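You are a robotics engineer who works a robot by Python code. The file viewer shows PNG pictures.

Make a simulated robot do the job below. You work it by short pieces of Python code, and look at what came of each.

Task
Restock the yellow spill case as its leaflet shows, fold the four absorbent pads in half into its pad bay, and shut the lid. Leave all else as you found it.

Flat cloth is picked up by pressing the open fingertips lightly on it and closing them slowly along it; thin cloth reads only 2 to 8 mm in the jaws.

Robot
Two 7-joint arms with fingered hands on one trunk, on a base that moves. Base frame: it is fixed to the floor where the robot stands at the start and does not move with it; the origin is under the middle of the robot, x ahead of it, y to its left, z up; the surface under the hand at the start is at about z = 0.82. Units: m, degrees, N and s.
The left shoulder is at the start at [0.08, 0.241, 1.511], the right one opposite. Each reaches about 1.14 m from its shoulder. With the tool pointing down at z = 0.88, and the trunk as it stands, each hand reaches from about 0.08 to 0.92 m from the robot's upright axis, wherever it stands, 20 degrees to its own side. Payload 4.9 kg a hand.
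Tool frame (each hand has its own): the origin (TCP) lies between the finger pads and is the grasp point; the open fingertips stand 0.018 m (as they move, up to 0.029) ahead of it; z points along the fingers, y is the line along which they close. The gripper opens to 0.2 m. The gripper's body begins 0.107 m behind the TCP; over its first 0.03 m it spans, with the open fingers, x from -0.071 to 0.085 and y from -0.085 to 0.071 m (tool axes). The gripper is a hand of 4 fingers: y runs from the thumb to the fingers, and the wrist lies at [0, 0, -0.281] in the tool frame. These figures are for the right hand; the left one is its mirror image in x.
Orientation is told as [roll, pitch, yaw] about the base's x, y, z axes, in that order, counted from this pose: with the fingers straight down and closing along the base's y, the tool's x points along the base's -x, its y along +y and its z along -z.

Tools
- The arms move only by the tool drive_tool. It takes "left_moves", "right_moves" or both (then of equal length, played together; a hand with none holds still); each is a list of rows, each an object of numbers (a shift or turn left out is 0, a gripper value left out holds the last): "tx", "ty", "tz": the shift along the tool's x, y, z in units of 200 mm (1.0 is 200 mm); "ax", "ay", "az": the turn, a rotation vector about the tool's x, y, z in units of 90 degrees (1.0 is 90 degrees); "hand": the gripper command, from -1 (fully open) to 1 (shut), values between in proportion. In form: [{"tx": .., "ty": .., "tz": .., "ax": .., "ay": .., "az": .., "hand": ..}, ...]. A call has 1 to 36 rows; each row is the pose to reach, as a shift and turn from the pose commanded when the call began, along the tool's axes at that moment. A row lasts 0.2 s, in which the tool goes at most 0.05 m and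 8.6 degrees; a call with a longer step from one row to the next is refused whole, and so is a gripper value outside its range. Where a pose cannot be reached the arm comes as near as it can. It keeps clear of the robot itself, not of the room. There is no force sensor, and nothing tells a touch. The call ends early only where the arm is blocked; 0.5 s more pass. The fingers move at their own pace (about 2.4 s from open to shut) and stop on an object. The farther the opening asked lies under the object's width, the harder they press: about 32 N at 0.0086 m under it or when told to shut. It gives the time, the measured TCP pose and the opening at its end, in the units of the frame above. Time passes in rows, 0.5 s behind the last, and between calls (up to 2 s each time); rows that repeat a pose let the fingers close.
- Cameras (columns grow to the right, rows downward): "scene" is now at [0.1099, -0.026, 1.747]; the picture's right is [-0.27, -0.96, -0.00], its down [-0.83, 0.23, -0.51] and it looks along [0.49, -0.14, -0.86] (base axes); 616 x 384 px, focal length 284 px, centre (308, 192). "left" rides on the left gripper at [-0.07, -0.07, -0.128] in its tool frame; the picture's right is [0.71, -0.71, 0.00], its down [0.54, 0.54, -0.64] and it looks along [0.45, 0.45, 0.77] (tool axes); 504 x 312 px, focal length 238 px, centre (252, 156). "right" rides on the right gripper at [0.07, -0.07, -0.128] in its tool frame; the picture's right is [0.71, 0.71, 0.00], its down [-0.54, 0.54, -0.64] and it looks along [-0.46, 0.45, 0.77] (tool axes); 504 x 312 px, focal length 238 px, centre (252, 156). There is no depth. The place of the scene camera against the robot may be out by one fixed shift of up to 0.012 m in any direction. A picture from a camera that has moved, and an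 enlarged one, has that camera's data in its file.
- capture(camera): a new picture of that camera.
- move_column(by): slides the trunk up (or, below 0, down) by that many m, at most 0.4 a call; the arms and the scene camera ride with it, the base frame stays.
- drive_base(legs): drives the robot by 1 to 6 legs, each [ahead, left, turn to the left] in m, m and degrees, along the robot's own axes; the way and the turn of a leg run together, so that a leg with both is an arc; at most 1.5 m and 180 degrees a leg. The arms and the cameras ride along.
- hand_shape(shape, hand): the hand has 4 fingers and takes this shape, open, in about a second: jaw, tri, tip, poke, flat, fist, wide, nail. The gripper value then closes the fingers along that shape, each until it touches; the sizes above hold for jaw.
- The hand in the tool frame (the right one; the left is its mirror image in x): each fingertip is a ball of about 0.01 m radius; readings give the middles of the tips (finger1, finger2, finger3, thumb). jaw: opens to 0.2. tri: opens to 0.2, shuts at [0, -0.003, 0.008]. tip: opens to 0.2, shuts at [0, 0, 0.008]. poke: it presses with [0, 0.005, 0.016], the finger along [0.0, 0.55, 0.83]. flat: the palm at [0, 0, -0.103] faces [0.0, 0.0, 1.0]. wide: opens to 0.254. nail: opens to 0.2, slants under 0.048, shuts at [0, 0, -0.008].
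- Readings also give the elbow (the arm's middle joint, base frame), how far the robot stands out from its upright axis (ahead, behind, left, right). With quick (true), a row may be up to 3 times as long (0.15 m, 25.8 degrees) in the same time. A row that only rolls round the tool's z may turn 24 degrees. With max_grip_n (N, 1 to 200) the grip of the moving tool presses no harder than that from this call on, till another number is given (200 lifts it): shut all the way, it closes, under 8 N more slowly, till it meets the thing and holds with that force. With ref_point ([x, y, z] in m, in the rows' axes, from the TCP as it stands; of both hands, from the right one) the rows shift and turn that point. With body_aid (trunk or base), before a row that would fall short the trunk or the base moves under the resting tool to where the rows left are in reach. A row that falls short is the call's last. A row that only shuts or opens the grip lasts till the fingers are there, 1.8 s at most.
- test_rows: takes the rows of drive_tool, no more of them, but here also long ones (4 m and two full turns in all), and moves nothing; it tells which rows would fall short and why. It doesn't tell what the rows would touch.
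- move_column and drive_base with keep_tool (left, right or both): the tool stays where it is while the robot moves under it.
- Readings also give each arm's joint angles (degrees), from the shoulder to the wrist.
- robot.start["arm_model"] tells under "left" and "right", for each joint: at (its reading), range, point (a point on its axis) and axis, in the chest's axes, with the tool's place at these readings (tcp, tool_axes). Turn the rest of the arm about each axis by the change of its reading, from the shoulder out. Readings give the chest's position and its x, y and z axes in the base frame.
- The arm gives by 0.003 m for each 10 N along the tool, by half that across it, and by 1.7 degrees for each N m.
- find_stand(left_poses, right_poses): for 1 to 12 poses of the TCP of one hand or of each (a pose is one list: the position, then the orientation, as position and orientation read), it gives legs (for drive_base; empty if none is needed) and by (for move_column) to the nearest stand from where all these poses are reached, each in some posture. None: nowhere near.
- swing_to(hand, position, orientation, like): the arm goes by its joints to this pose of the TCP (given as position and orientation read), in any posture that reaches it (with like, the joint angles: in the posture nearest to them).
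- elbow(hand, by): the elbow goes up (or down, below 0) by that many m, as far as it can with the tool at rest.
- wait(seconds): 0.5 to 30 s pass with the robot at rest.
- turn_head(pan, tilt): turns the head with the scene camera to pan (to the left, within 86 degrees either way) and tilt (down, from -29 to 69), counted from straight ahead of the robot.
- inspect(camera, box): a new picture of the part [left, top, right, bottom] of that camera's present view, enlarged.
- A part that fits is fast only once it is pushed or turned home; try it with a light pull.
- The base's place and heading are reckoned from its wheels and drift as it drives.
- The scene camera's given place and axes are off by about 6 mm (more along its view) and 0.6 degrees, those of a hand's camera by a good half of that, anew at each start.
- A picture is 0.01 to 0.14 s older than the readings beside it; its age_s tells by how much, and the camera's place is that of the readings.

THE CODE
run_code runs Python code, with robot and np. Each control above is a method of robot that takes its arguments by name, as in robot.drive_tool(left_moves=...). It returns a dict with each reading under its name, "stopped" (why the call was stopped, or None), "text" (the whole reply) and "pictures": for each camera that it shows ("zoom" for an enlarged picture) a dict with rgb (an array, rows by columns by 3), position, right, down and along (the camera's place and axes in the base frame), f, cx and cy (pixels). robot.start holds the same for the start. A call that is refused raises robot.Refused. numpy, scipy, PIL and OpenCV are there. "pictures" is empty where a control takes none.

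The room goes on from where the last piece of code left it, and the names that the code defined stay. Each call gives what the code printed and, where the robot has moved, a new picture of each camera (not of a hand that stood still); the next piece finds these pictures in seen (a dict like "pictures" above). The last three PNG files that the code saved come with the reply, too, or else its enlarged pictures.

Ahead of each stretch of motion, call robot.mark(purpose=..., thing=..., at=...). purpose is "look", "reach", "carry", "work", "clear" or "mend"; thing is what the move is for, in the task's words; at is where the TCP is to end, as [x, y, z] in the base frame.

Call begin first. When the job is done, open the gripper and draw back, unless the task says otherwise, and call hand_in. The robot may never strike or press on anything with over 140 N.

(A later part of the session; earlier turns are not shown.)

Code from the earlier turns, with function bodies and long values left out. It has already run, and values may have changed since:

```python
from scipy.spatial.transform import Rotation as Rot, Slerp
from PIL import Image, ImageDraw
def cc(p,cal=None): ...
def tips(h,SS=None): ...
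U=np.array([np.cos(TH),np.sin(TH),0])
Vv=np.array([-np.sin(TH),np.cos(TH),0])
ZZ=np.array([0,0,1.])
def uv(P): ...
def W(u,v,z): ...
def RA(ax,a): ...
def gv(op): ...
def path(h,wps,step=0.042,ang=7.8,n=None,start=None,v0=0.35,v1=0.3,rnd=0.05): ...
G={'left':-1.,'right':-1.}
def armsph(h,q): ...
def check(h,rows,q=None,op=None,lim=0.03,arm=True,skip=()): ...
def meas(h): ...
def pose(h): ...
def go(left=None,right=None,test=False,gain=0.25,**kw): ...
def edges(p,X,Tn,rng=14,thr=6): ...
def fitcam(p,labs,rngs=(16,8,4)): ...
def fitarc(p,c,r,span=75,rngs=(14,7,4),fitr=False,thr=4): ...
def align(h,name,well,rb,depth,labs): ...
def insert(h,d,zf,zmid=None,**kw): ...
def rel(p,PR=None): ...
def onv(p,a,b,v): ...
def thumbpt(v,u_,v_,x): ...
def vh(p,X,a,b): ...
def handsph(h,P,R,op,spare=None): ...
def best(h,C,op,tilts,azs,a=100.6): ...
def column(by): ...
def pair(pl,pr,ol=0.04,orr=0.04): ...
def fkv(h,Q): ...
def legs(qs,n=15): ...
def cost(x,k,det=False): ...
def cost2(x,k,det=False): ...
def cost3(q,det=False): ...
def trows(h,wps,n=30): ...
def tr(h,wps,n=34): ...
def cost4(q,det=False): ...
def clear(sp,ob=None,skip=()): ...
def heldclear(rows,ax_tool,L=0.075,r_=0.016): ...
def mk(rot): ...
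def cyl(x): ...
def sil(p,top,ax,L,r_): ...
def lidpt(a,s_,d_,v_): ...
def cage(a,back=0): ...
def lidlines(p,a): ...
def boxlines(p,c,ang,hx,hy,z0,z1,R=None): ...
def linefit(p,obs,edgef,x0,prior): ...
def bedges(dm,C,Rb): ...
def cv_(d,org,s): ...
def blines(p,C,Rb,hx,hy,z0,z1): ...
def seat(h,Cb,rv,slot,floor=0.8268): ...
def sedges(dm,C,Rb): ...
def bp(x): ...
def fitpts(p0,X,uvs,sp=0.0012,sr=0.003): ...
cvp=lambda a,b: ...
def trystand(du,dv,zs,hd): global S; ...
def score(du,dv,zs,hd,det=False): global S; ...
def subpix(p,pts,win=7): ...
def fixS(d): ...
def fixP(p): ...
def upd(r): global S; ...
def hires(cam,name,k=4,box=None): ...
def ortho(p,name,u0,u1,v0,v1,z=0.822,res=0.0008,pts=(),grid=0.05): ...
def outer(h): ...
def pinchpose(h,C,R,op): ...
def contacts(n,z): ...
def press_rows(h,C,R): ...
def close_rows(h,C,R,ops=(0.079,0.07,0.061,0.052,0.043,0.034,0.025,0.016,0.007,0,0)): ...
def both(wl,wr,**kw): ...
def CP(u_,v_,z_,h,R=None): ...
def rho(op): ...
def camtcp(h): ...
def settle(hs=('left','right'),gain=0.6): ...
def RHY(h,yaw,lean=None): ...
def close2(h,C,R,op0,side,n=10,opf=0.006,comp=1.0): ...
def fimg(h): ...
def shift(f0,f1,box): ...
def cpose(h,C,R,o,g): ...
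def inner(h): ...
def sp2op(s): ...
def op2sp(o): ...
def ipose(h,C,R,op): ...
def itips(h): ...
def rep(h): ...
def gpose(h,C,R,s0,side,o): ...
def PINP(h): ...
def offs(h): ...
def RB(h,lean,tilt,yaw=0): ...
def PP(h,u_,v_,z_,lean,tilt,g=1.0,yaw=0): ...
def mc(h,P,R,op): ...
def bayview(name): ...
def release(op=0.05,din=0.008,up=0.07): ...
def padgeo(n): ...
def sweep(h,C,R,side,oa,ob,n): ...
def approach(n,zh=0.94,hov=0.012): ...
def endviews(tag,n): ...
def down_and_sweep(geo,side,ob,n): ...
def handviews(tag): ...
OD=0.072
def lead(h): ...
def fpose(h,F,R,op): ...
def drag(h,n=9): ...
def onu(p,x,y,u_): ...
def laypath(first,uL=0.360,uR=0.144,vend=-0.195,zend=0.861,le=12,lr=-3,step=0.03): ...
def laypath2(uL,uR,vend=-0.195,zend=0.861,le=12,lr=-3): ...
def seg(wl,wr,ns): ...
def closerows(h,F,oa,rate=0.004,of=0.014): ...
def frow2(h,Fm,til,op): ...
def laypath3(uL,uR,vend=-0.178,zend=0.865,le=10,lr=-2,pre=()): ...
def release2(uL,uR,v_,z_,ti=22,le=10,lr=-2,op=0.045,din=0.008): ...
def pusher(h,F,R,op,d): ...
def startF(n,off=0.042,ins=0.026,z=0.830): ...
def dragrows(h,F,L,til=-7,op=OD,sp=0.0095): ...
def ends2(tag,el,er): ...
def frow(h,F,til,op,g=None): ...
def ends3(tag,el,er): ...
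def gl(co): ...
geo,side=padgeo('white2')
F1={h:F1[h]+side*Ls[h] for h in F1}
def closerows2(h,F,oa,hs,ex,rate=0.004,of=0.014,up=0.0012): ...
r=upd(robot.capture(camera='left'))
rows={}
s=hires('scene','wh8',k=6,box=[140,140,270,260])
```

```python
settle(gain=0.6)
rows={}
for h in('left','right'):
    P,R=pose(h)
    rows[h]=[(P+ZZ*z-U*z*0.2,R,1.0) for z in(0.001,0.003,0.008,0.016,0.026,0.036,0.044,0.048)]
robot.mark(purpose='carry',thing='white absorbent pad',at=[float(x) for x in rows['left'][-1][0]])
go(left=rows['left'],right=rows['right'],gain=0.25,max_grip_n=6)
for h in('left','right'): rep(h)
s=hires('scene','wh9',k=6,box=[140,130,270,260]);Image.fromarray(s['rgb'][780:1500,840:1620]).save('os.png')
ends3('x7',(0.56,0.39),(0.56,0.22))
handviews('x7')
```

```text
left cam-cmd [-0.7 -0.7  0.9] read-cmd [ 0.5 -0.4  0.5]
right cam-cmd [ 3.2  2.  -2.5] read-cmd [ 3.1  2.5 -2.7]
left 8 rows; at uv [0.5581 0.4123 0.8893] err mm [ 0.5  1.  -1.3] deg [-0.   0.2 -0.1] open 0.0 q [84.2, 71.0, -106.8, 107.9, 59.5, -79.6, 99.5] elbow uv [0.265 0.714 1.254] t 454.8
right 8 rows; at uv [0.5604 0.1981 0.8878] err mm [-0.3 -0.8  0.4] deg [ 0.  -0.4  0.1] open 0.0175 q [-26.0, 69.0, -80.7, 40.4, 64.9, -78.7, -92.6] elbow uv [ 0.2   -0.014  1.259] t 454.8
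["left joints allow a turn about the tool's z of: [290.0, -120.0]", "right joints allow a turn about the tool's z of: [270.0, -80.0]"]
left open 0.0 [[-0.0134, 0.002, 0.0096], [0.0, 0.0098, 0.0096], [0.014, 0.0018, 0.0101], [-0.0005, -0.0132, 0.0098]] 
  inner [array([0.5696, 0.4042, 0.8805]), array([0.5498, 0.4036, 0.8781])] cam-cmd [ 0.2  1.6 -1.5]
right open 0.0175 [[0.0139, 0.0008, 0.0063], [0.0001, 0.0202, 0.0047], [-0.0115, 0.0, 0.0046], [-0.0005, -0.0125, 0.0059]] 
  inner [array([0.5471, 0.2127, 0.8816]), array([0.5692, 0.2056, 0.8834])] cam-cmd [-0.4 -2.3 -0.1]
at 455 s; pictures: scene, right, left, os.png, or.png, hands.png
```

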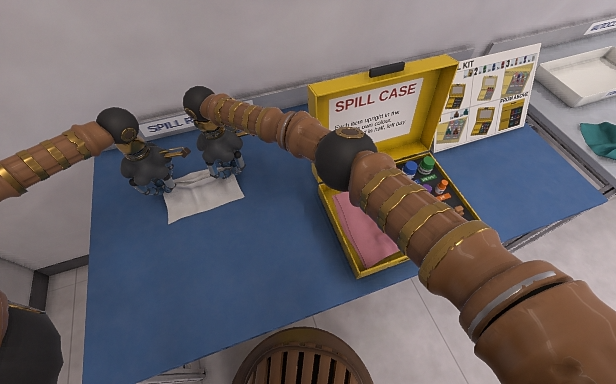

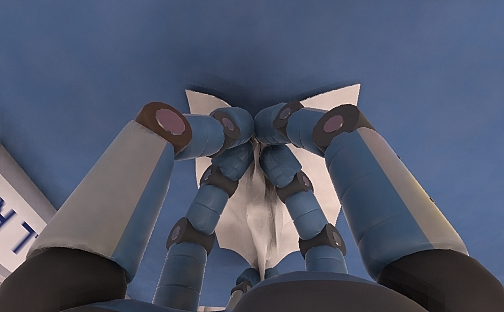

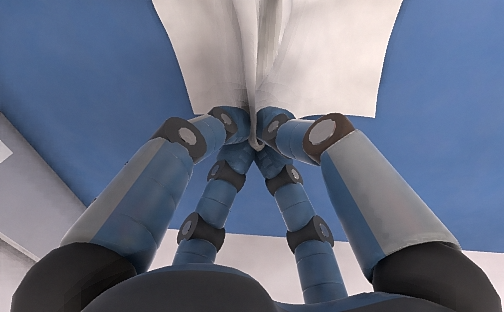

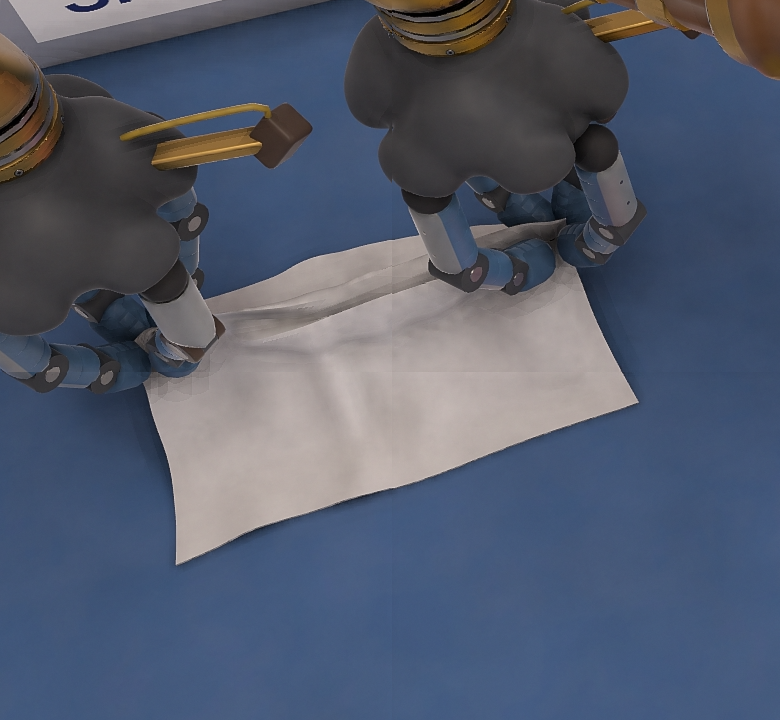

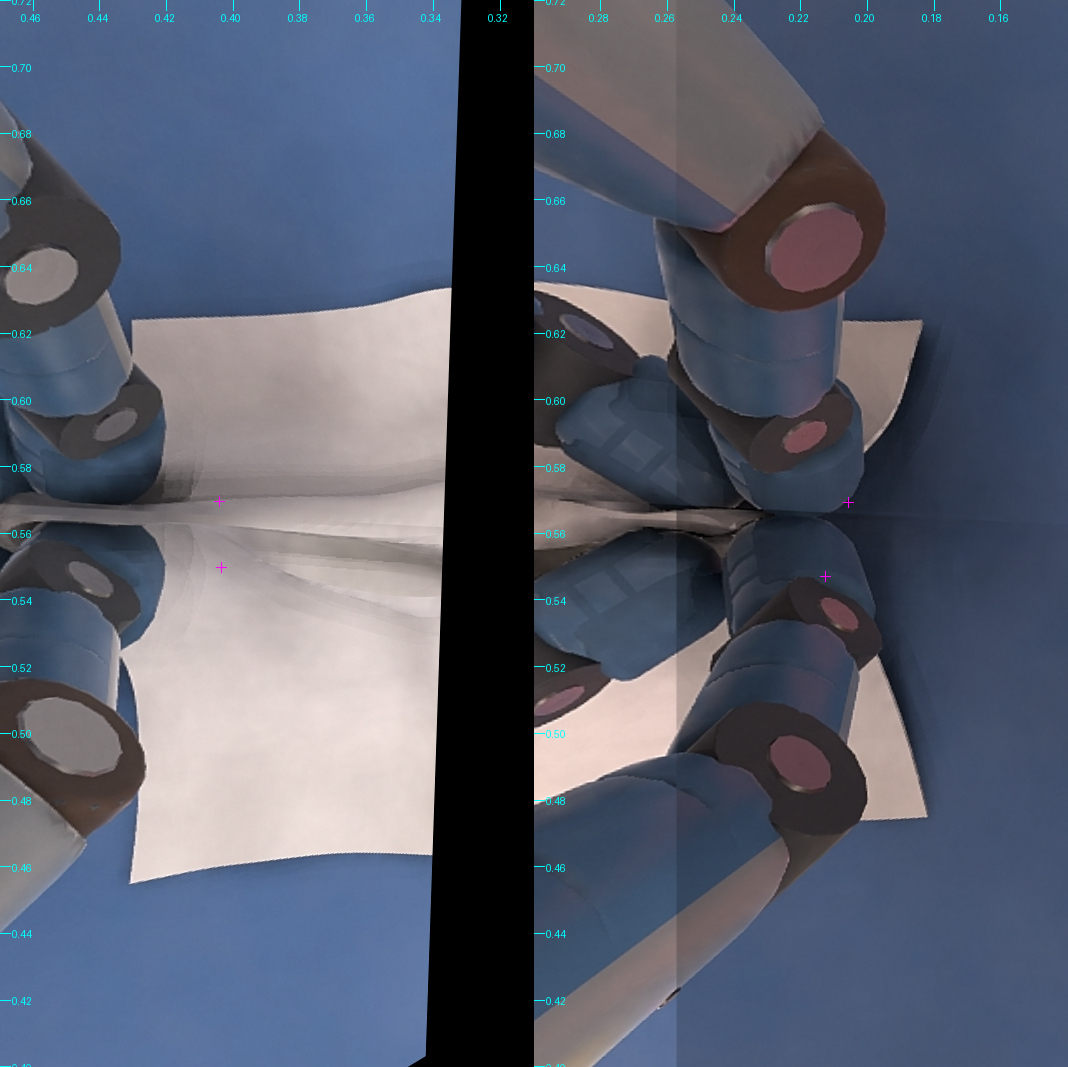

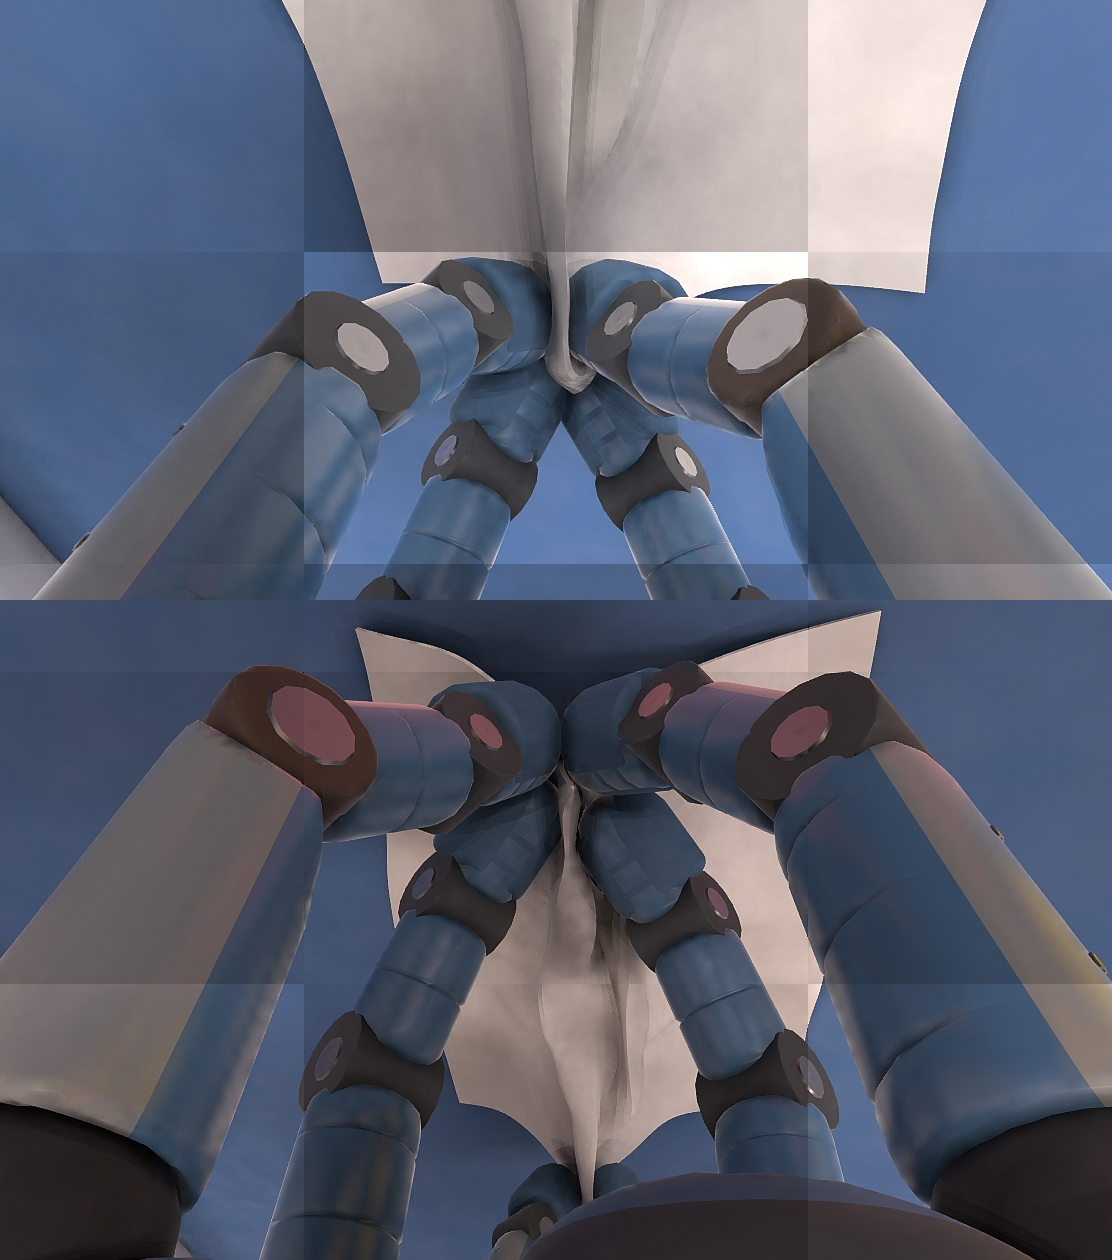

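```python
OFF={h:offs(h) for h in('left','right')}
uL,uR=0.352,0.160
def turncarry(pe,Re,n=19,zup=0.958):
    ps={h:pose(h)[0]+pose(h)[1]@OFF[h] for h in pe};Rs={h:pose(h)[1] for h in pe}
    ca=(ps['left']+ps['right'])/2;cb=(pe['left']+pe['right'])/2
    dd=uv(ps['left']-ps['right']);th=np.degrees(np.arctan2(dd[1],dd[0]))
    tt=np.arange(1,n+1)/n;out={h:[] for h in pe}
    sm=lambda x:(lambda y:3*y**2-2*y**3)(np.clip(x,0,1))
    for t in tt:
        sz=sm(t/0.3);sp_=0.7*sm((t-0.08)/0.92)+0.3*np.clip((t-0.08)/0.92,0,1);sr=0.6*sm((t-0.12)/0.88)+0.4*np.clip((t-0.12)/0.88,0,1)
        c_=ca+(cb-ca)*sp_;c_[2]=ca[2]+(zup-ca[2])*sz+(cb[2]-zup)*sm((t-0.7)/0.3)
        for h in pe:
            da=ps[h]-ca;db=RA(ZZ,th)@(pe[h]-cb);Rb=RA(ZZ,th)@Re[h];rv_=Rot.from_matrix(Rs[h].T@Rb).as_rotvec()
            Rr=RA(ZZ,-th*sr)@Rs[h]@Rot.from_rotvec(rv_*sr).as_matrix();pp=c_+RA(ZZ,-th*sr)@(da+(db-da)*min(1,t*2))
            out[h].append((pp-Rr@OFF[h],Rr,1.0))
    return out
rows=turncarry({'left':W(uL-0.002,0.085,0.953),'right':W(uR-0.002,0.085,0.953)},{'left':RB('left',8,0),'right':RB('right',1,0)})
for h in rows: print(max(np.degrees(Rot.from_matrix(a_[1].T@b_[1]).magnitude()) for a_,b_ in zip(rows[h],rows[h][1:])),max(np.linalg.norm(a_[0]-b_[0]) for a_,b_ in zip(rows[h],rows[h][1:])))
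ql=check('left',rows['left'],op=0.012,lim=0.04);qr=check('right',rows['right'],op=0.012,lim=0.04);pair(rows['left'],rows['right'],0.012,0.012)
for a_,b_ in zip(rows['left'],rows['right']): 
    x=uv(a_[0]+a_[1]@OFF['left']);y=uv(b_[0]+b_[1]@OFF['right']);print(x.round(3),y.round(3),round(float(np.linalg.norm(x-y)),3))
r=go(left=rows['left'],right=rows['right'],test=True)
```

```text
6.781069449657179 0.030877759042671107
6.780089738737729 0.03517332041741548
left 19 rows; close: {} ik err 0.0 q [  44.   78. -108.  125.   63.  -86.   67.] elbow [0.43 0.48 1.31]
right 19 rows; close: {} ik err 0.0 q [  29.   43.  -98.  134.   48. -115.   25.] elbow [-0.02 -0.27  1.09]
arms apart (0.022, 4)
[0.559 0.403 0.887] [0.558 0.21  0.888] 0.193
[0.556 0.401 0.902] [0.555 0.208 0.904] 0.193
[0.55  0.394 0.922] [0.543 0.201 0.923] 0.193
[0.544 0.384 0.941] [0.525 0.193 0.942] 0.193
[0.535 0.372 0.954] [0.502 0.182 0.955] 0.193
[0.526 0.357 0.958] [0.475 0.171 0.958] 0.193
[0.515 0.339 0.958] [0.446 0.16  0.958] 0.192
[0.503 0.319 0.958] [0.415 0.148 0.958] 0.192
[0.489 0.297 0.958] [0.382 0.137 0.958] 0.192
[0.475 0.273 0.958] [0.35  0.127 0.958] 0.192
[0.46  0.248 0.958] [0.318 0.118 0.958] 0.192
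[0.444 0.222 0.958] [0.288 0.111 0.958] 0.192
[0.428 0.196 0.958] [0.259 0.104 0.958] 0.192
[0.411 0.171 0.958] [0.234 0.098 0.958] 0.192
[0.395 0.148 0.957] [0.211 0.094 0.957] 0.192
[0.381 0.127 0.956] [0.192 0.09  0.956] 0.192
[0.368 0.109 0.954] [0.177 0.087 0.954] 0.192
[0.357 0.095 0.953] [0.165 0.086 0.953] 0.192
[0.35  0.085 0.953] [0.158 0.085 0.953] 0.192
19 rows: every row is in reach
left fingertips at the last pose, as now bent (base frame): [[0.332, 0.129, 0.952], [0.346, 0.134, 0.954], [0.348, 0.15, 0.954], [0.328, 0.148, 0.951]]
right fingertips at the last pose, as now bent (base frame): [[0.118, 0.111, 0.951], [0.14, 0.118, 0.953], [0.139, 0.095, 0.953], [0.121, 0.091, 0.951]]
at 455 s; pictures: scene
```

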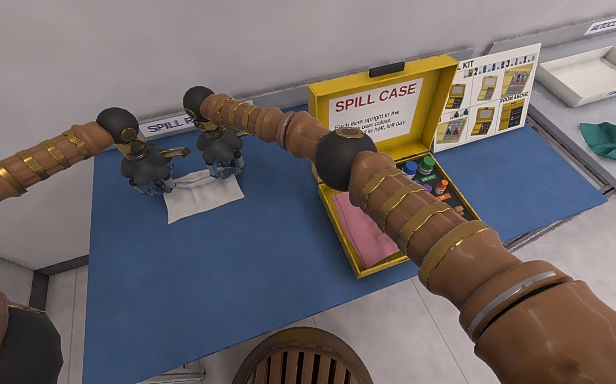

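```python
robot.mark(purpose='carry',thing='white absorbent pad',at=[float(x) for x in PP('left',uL,-0.19,0.875,9,6)[0]])
go(left=rows['left'],right=rows['right'])
for h in('left','right'): rep(h)
handviews('x8')
a=hires('right','r_bay2',k=3);b=hires('left','l_bay2',k=3)
Image.fromarray(np.vstack([a['rgb'][0:600,0:1000],b['rgb'][0:400,0:1000]])).save('rb.png')
```

```text
left 19 rows; at uv [0.3573 0.0861 0.9638] err mm [-0.1  0.2 -0. ] deg [-0.2  0.3 -0.2] open 0.0 q [45.5, 78.4, -107.9, 126.2, 62.5, -85.7, 67.0] elbow uv [0.428 0.481 1.314] t 459.9
right 19 rows; at uv [0.1464 0.0812 0.9575] err mm [-0.4 -0.7  0. ] deg [ 0.   0.2 -0.1] open 0.0177 q [23.6, 61.2, -104.1, 133.2, 58.6, -99.8, 37.8] elbow uv [ 0.051 -0.32   1.188] t 459.9
["left joints allow a turn about the tool's z of: [260.0, -120.0]", "right joints allow a turn about the tool's z of: [140.0, -240.0]"]
left open 0.0 [[-0.0131, 0.0021, 0.011], [0.0015, 0.0092, 0.0097], [0.014, 0.0018, 0.0101], [-0.0005, -0.0132, 0.0098]] 
  inner [array([0.3511, 0.0754, 0.9519]), array([0.3491, 0.0951, 0.9528])] cam-cmd [ 0.7 -0.6 -2. ]
right open 0.0177 [[0.0106, 0.0007, 0.0049], [0.0013, 0.0201, 0.0053], [-0.0117, -0.0006, 0.0052], [0.0004, -0.012, 0.0052]] 
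  inner [array([0.1598, 0.0963, 0.9524]), array([0.1543, 0.0725, 0.9524])] cam-cmd [ 0.7 -0.7 -0.1]
at 460 s; pictures: scene, right, left, hands.png, rb.png
```

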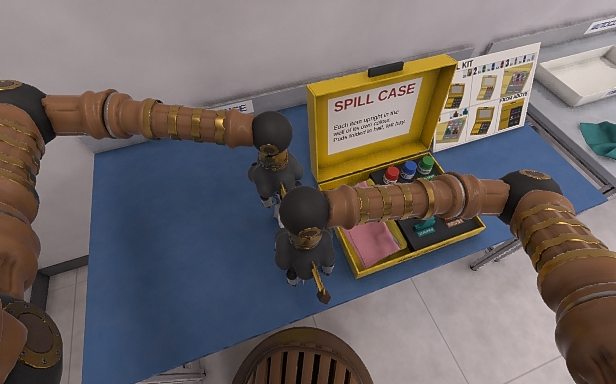

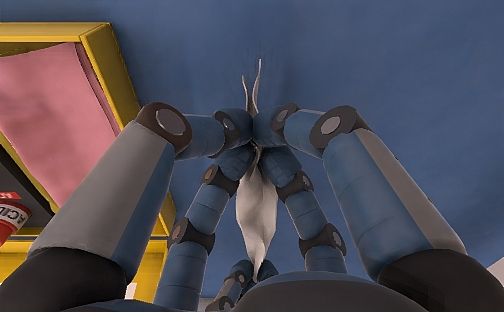

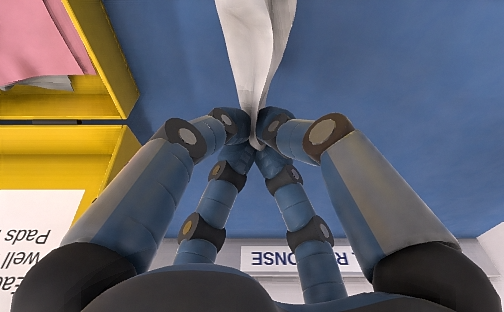

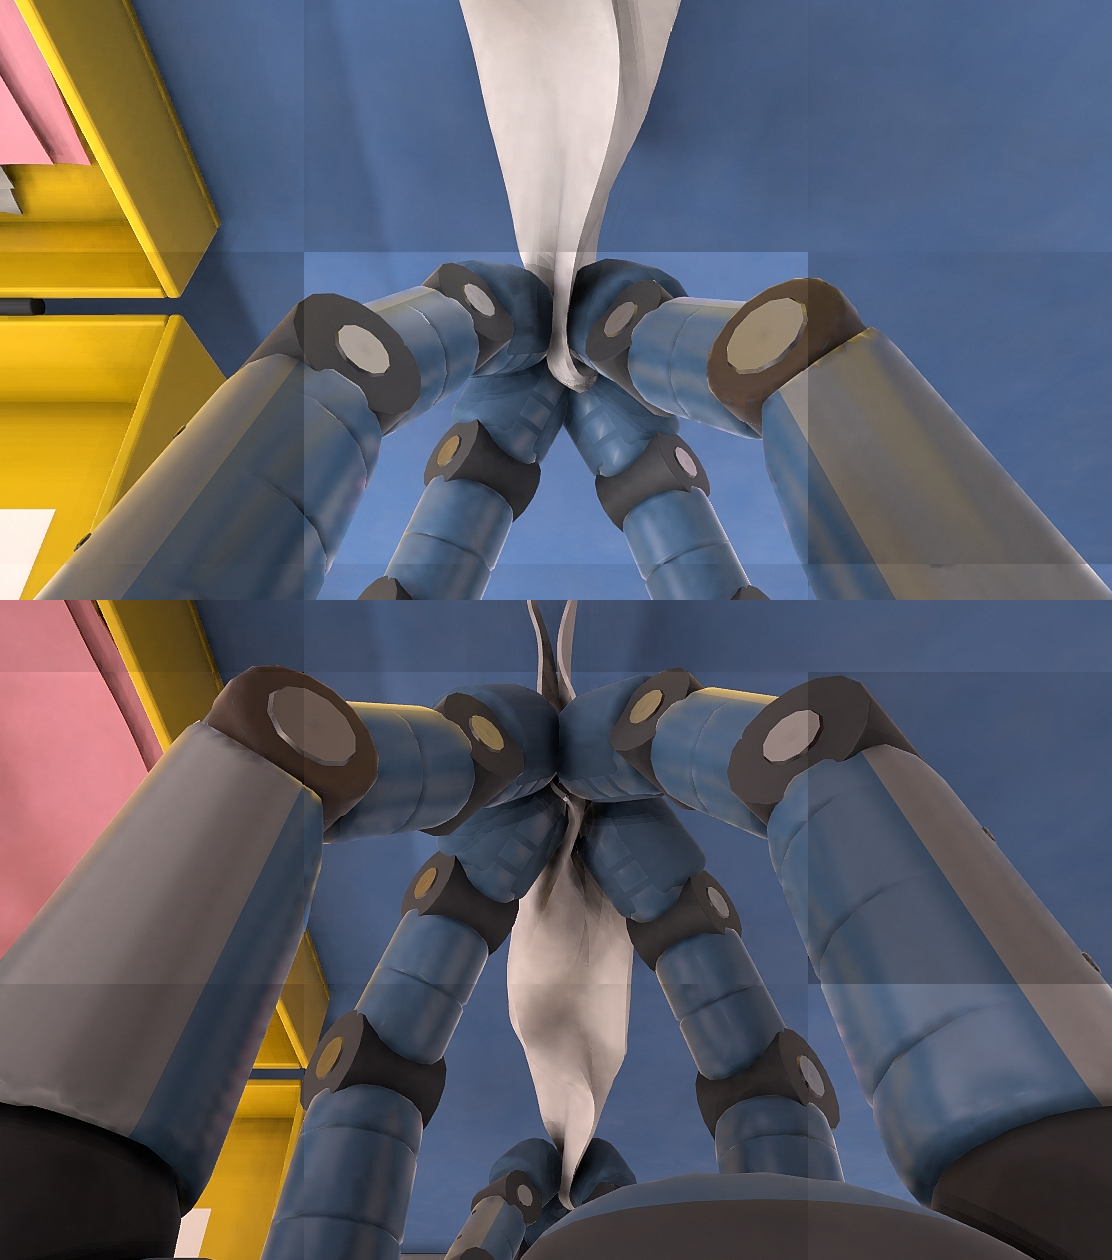

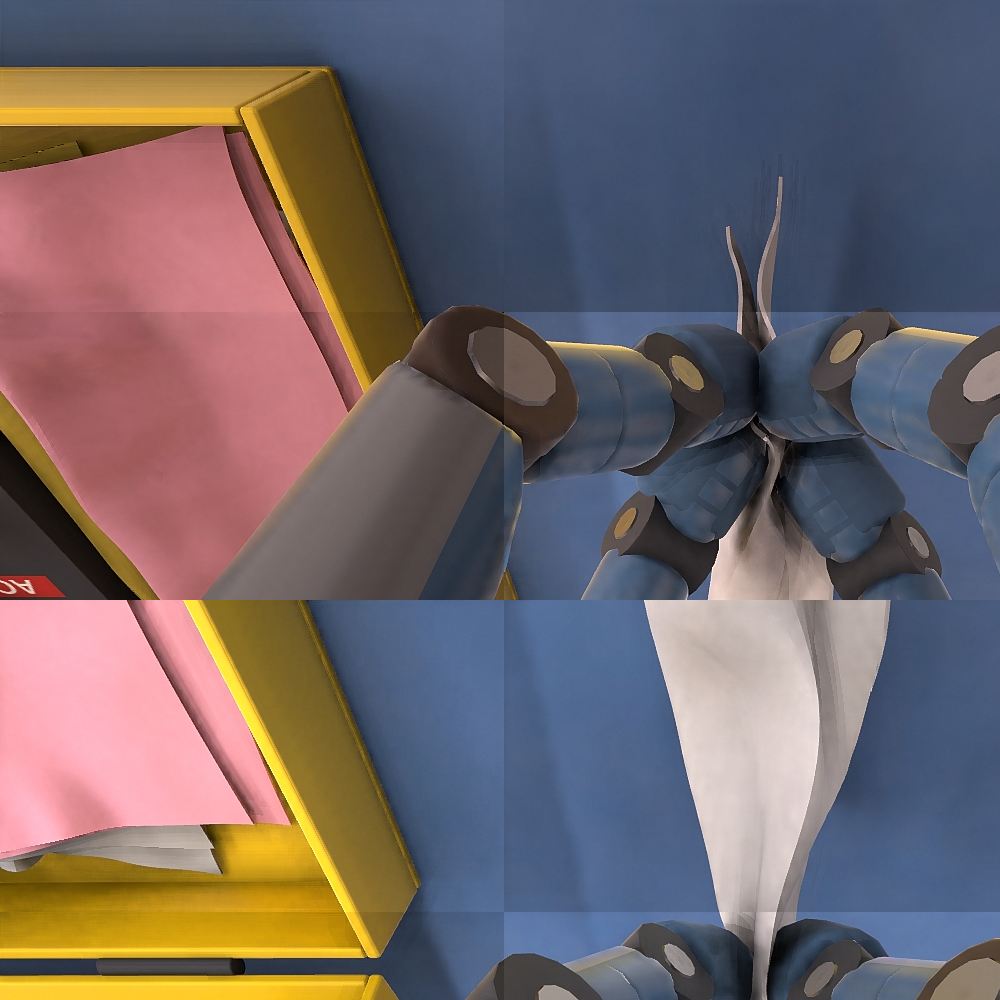

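```python
OFF={h:offs(h) for h in('left','right')}
pl,pr=laypath3(uL,uR,vend=-0.188,zend=0.874,le=9,lr=0)
check('left',pl,op=0.012,lim=0.02);check('right',pr,op=0.012,lim=0.02);pair(pl,pr,0.012,0.012)
r=go(left=pl,right=pr,test=True)
if 'every row is in reach' in r['text']:
    robot.mark(purpose='carry',thing='white absorbent pad',at=[float(x) for x in pl[-1][0]])
    go(left=pl,right=pr)
    for h in('left','right'): rep(h)
    s=hires('scene','bay3',k=6,box=[325,170,435,290]);Image.fromarray(s['rgb'][1020:1740,1950:2610]).save('bay.png')
    ortho(cc(s),'or',0.08,0.42,-0.28,-0.03,z=0.84,res=0.0004,grid=0.02)
    handviews('x9')
```

```text
left 16 rows; close: {'cL': (0.017, 9)} ik err 0.0 q [   4.   72. -100.   77.   67.  -85.   60.] elbow [0.37 0.18 1.27]
right 16 rows; close: {'cL': (0.013, 8)} ik err 0.0 q [  62.   72. -117.  123.   65.  -75.   -5.] elbow [-0.18 -0.46  1.26]
arms apart (0.018, 4)
16 rows: every row is in reach
left fingertips at the last pose, as now bent (base frame): [[0.379, -0.141, 0.872], [0.392, -0.134, 0.875], [0.394, -0.119, 0.877], [0.374, -0.121, 0.874]]
right fingertips at the last pose, as now bent (base frame): [[0.167, -0.16, 0.874], [0.186, -0.15, 0.875], [0.184, -0.173, 0.873], [0.168, -0.177, 0.872]]
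left 16 rows; at uv [ 0.3587 -0.1894  0.884 ] err mm [-0.3 -1.  -1.7] deg [ 0.1 -0.2  0.2] open 0.0 q [4.7, 71.9, -100.1, 78.6, 66.3, -85.1, 60.8] elbow uv [0.376 0.183 1.266] t 464.1
right 16 rows; at uv [ 0.149  -0.1928  0.8783] err mm [-0.4 -1.1 -0.6] deg [ 0.2 -0.2 -0.1] open 0.0177 q [61.6, 71.4, -116.5, 124.1, 63.7, -75.9, -3.8] elbow uv [-0.181 -0.459  1.253] t 464.1
["left joints allow a turn about the tool's z of: [230.0, -150.0]", "right joints allow a turn about the tool's z of: [200.0, -190.0]"]
left open 0.0 [[-0.0131, 0.0021, 0.011], [0.0015, 0.0092, 0.0097], [0.014, 0.0018, 0.0101], [-0.0005, -0.0132, 0.0098]] 
  inner [array([ 0.3528, -0.1988,  0.8708]), array([ 0.3507, -0.1793,  0.8738])] cam-cmd [-0.2 -0.6 -3.4]
right open 0.0177 [[0.0106, 0.0007, 0.0049], [0.0013, 0.0201, 0.0053], [-0.0117, -0.0006, 0.0052], [0.0004, -0.012, 0.0052]] 
  inner [array([ 0.1623, -0.1772,  0.8747]), array([ 0.1569, -0.2009,  0.8722])] cam-cmd [-1.3 -1.1 -0.4]
at 464 s; pictures: scene, right, left, bay.png, or.png, hands.png
```

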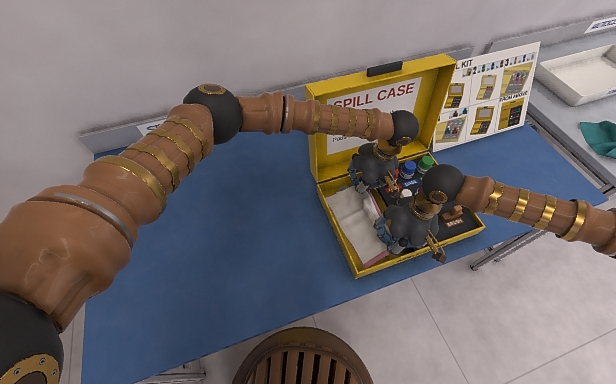

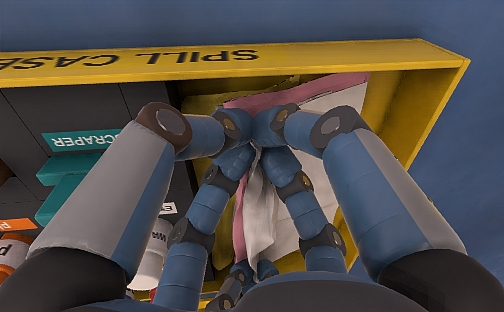

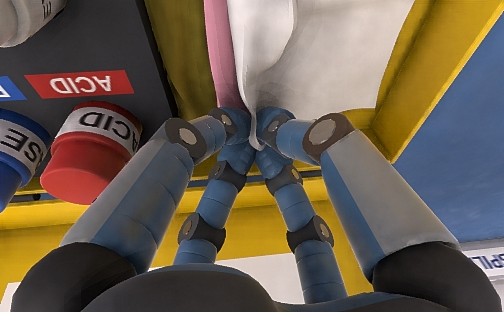

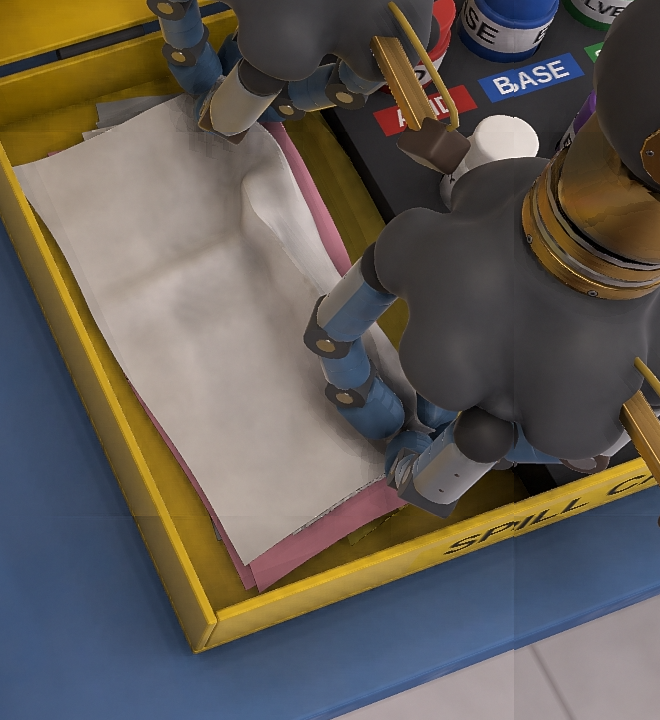

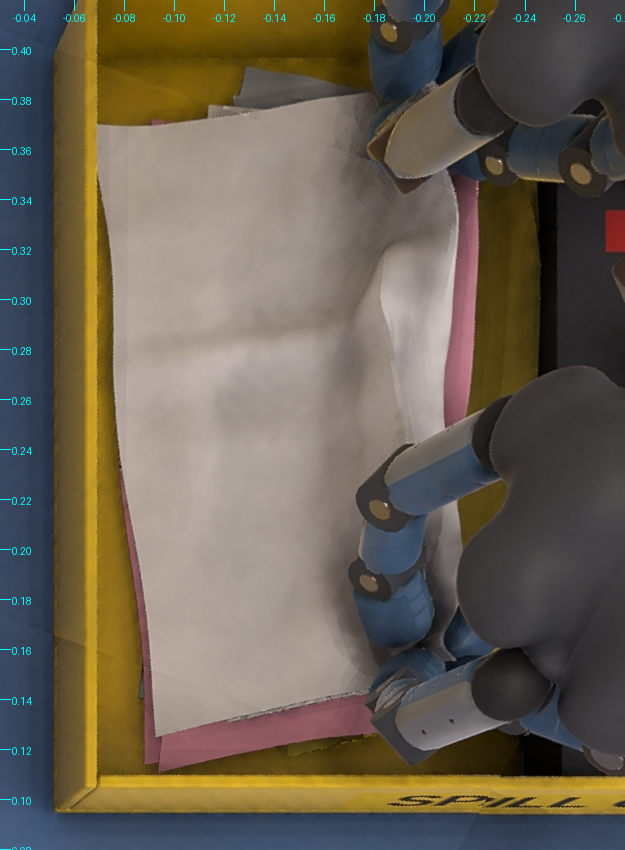

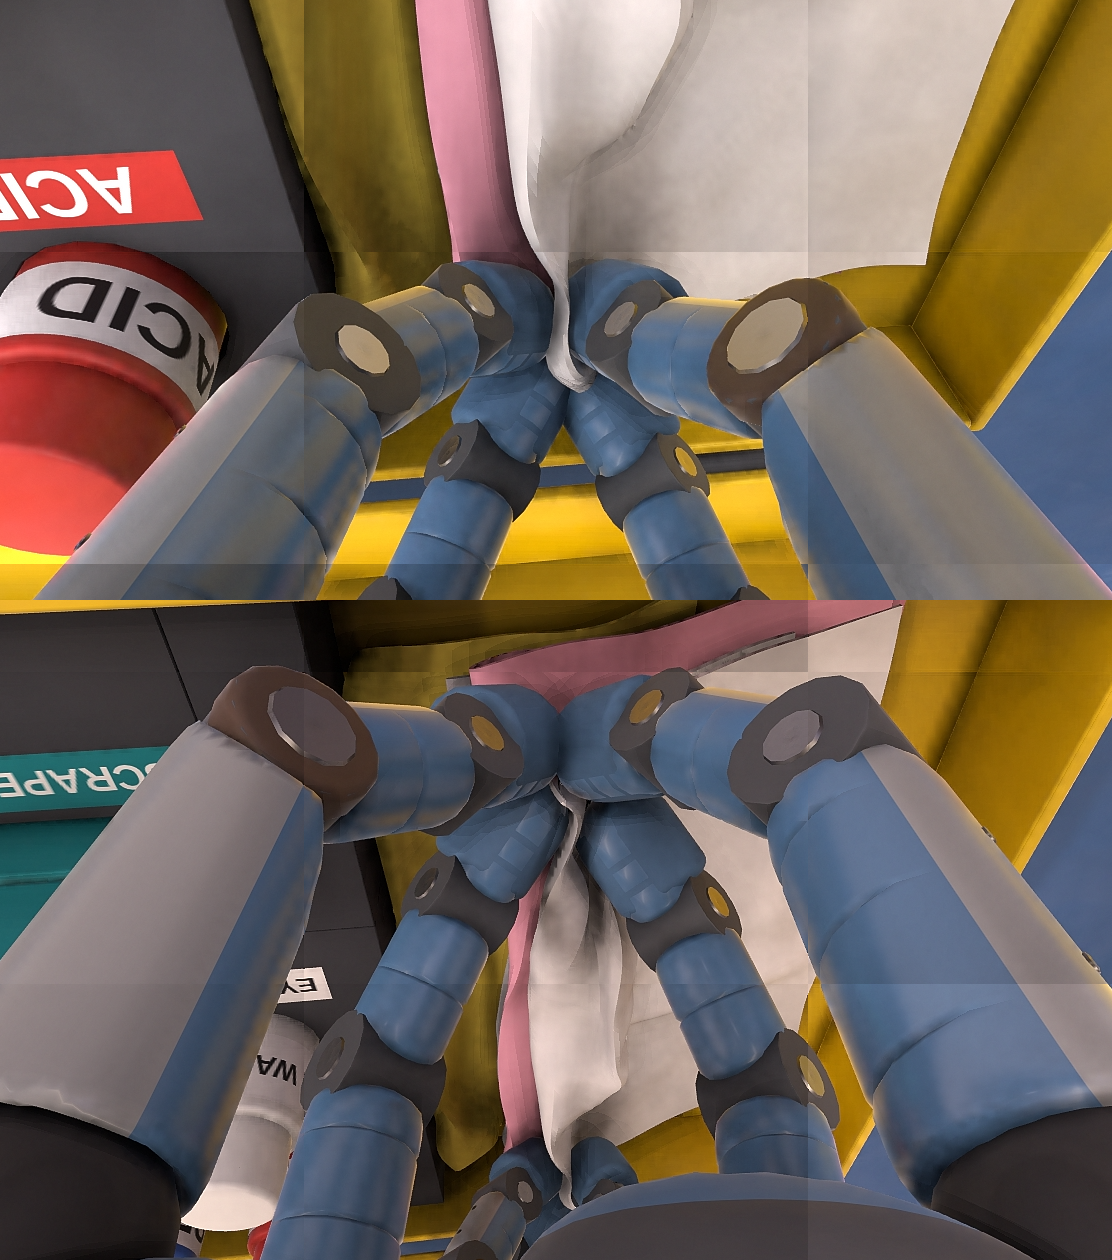

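```python
def release3(uL,uR,v_,z_,ti=20,le=9,lr=0,op=0.04,din=0.006):
    out=[]
    for h,u_,l_,sg in(('left',uL,le,-1),('right',uR,lr,1)):
        P,R,_=PP(h,u_,v_,z_,l_,ti)
        rw=path(h,[(P,R,1.0)],step=0.012,ang=6,n=3)
        Pa=P+U*sg*din*(1 if h=='left' else 0.3)+ZZ*0.006-Vv*0.008
        rw+=[(P+(Pa-P)*t,R,gv(op)) for t in(0.3,0.7,1.0)]
        Rb=RB(h,l_*0.85,6);gg=G[h];G[h]=gv(op)
        rw+=path(h,[(Pa+ZZ*0.028-Vv*0.006,R,gv(op)),(P+ZZ*0.055+Vv*0.022,Rb,gv(op))],start=(Pa,R),step=0.02,n=5,rnd=0.015);G[h]=gg
        out.append(rw)
    return out
rl,rr=release3(0.353,0.159,-0.186,0.872)
check('left',rl,lim=0.015);check('right',rr,lim=0.015);pair(rl,rr,0.04,0.04)
r=go(left=rl,right=rr,test=True)
```

```text
left 11 rows; close: {'cB': (0.012, 3)} ik err 0.0 q [  8.  75. -97.  84.  69. -89.  61.] elbow [0.39 0.21 1.29]
right 11 rows; close: {'cF': (0.006, 3)} ik err 0.0 q [  60.   74. -112.  129.   68.  -80.    0.] elbow [-0.16 -0.46  1.27]
arms apart (0.016, 5)
11 rows: every row is in reach
left fingertips at the last pose, as now bent (base frame): [[0.376, -0.12, 0.925], [0.389, -0.112, 0.927], [0.391, -0.098, 0.929], [0.371, -0.1, 0.927]]
right fingertips at the last pose, as now bent (base frame): [[0.162, -0.137, 0.927], [0.182, -0.127, 0.927], [0.18, -0.151, 0.925], [0.164, -0.154, 0.924]]
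at 464 s; pictures: scene
```

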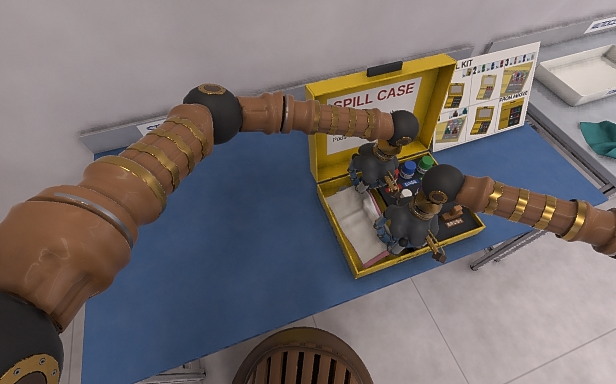

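```python
robot.mark(purpose='clear',thing='white absorbent pad',at=[float(x) for x in rl[-1][0]])
go(left=rl,right=rr,max_grip_n=20)
for h in('left','right'): rep(h)
s=hires('scene','bay4',k=6,box=[325,170,435,290]);Image.fromarray(s['rgb'][1020:1740,1950:2610]).save('bay.png')
ortho(cc(s),'or',0.08,0.42,-0.28,-0.03,z=0.84,res=0.0004,grid=0.02)
a=hires('right','r_bay4',k=3);b=hires('left','l_bay4',k=3)
Image.fromarray(np.vstack([b['rgb'][0:450,250:1350],a['rgb'][60:860,250:1350]])).save('hands.png')
```

```text
left 11 rows; at uv [ 0.3615 -0.1652  0.9375] err mm [ 1.5  1.9 -0.7] deg [0.1 0.  0.1] open 0.0398 q [9.3, 74.7, -97.6, 85.9, 69.4, -89.5, 61.4] elbow uv [0.397 0.208 1.287] t 467.4
right 11 rows; at uv [ 0.1476 -0.1679  0.931 ] err mm [-0.8  0.9  0.2] deg [ 0.4  0.3 -0.2] open 0.0402 q [59.2, 75.2, -112.5, 129.3, 68.5, -78.3, 1.7] elbow uv [-0.156 -0.469  1.282] t 467.4
["left joints allow a turn about the tool's z of: [230.0, -130.0]", "right joints allow a turn about the tool's z of: [190.0, -190.0]"]
left open 0.0398 [[-0.0294, 0.0006, 0.008], [-0.0007, 0.0294, 0.008], [0.0297, 0.0, 0.0077], [-0.0009, -0.0301, 0.0079]] 
  inner [array([ 0.3425, -0.1852,  0.9247]), array([ 0.3408, -0.1436,  0.929 ])] cam-cmd [ 0.6  0.6 -0.8]
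right open 0.0402 [[0.0295, -0.0002, 0.0078], [0.0004, 0.0296, 0.0075], [-0.0301, -0.0009, 0.0081], [0.0006, -0.0305, 0.0075]] 
  inner [array([ 0.1683, -0.1461,  0.9258]), array([ 0.1681, -0.1889,  0.9204])] cam-cmd [-1.2 -1.2  2.6]
at 468 s; pictures: scene, right, left, bay.png, or.png, hands.png
```

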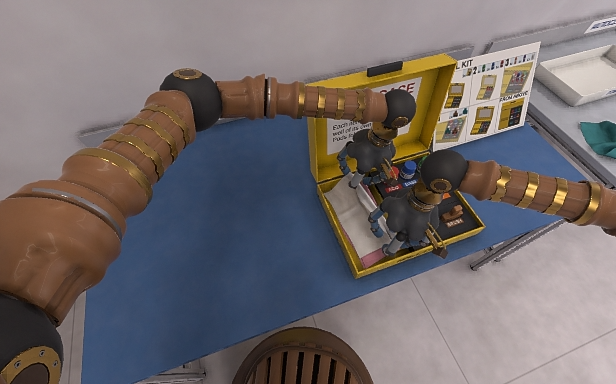

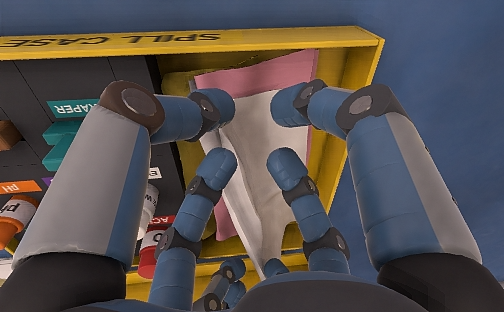

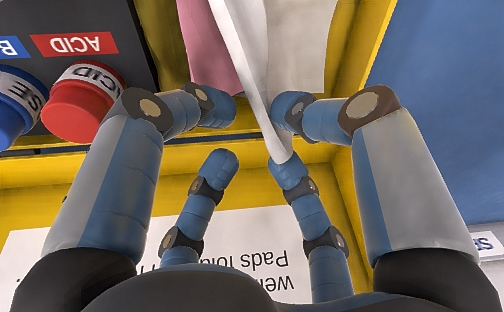

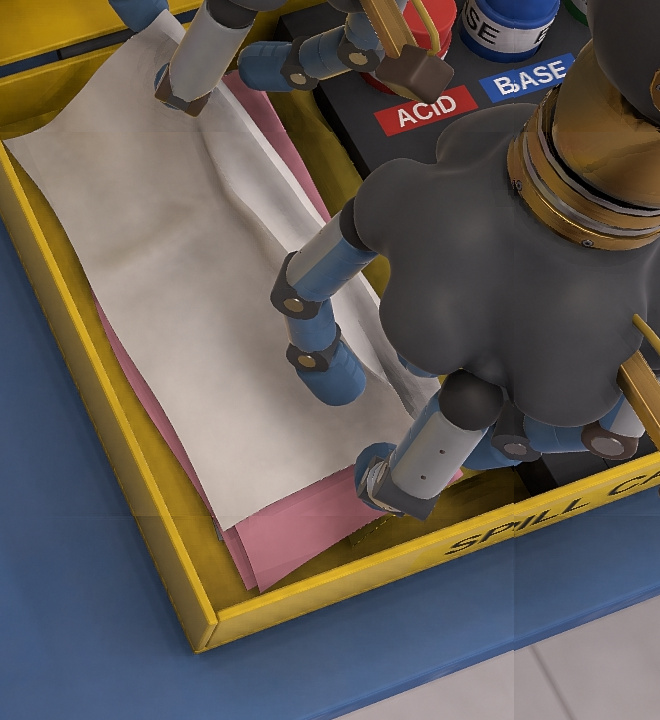

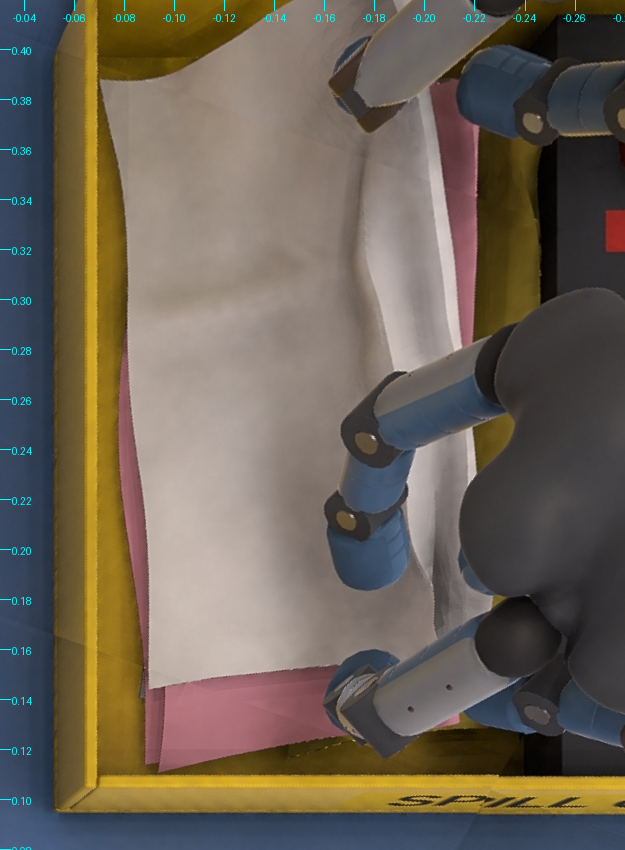

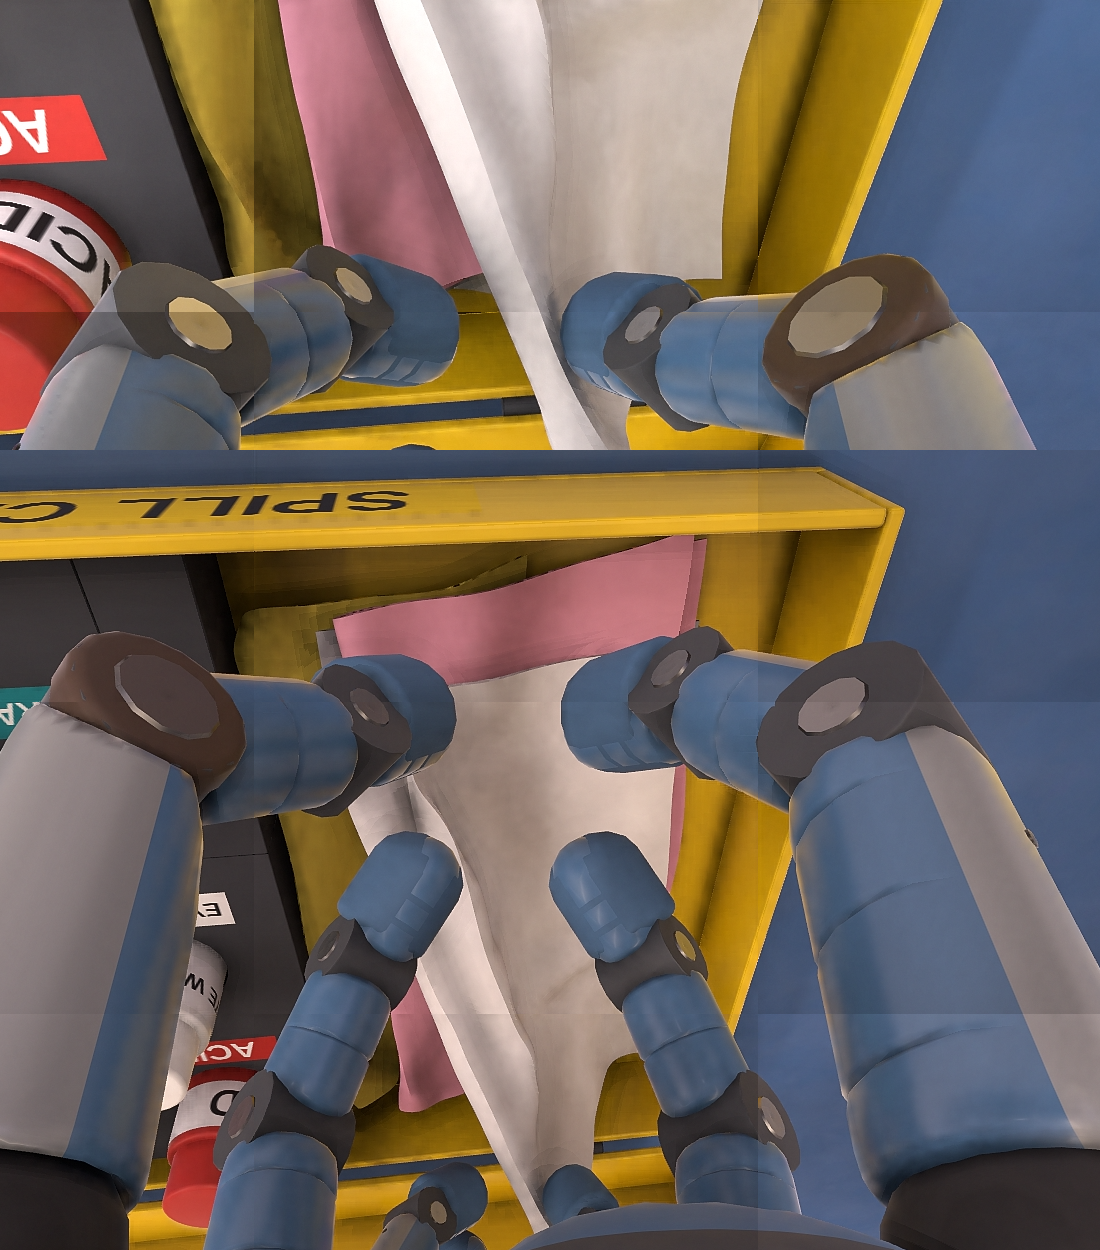

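```python
p=robot.inspect(camera='left',box=[230,80,350,200])['pictures']['zoom'];im=Image.fromarray(p['rgb']);im.resize((im.width*2,im.height*2),Image.BICUBIC).save('z1.png')
p=robot.inspect(camera='right',box=[215,220,325,300])['pictures']['zoom'];im=Image.fromarray(p['rgb']);im.resize((im.width*2,im.height*2),Image.BICUBIC).save('z2.png')
p=robot.inspect(camera='scene',box=[322,150,390,205])['pictures']['zoom'];im=Image.fromarray(p['rgb']);im.resize((im.width*2,im.height*2),Image.BICUBIC).save('z3.png')
print([uv(t).round(3) for t in tips('left')])
```

```text
[array([ 0.342, -0.185,  0.925]), array([ 0.383, -0.186,  0.93 ]), array([ 0.383, -0.144,  0.935]), array([ 0.341, -0.144,  0.929])]
at 468 s; pictures: z1.png, z2.png, z3.png
```

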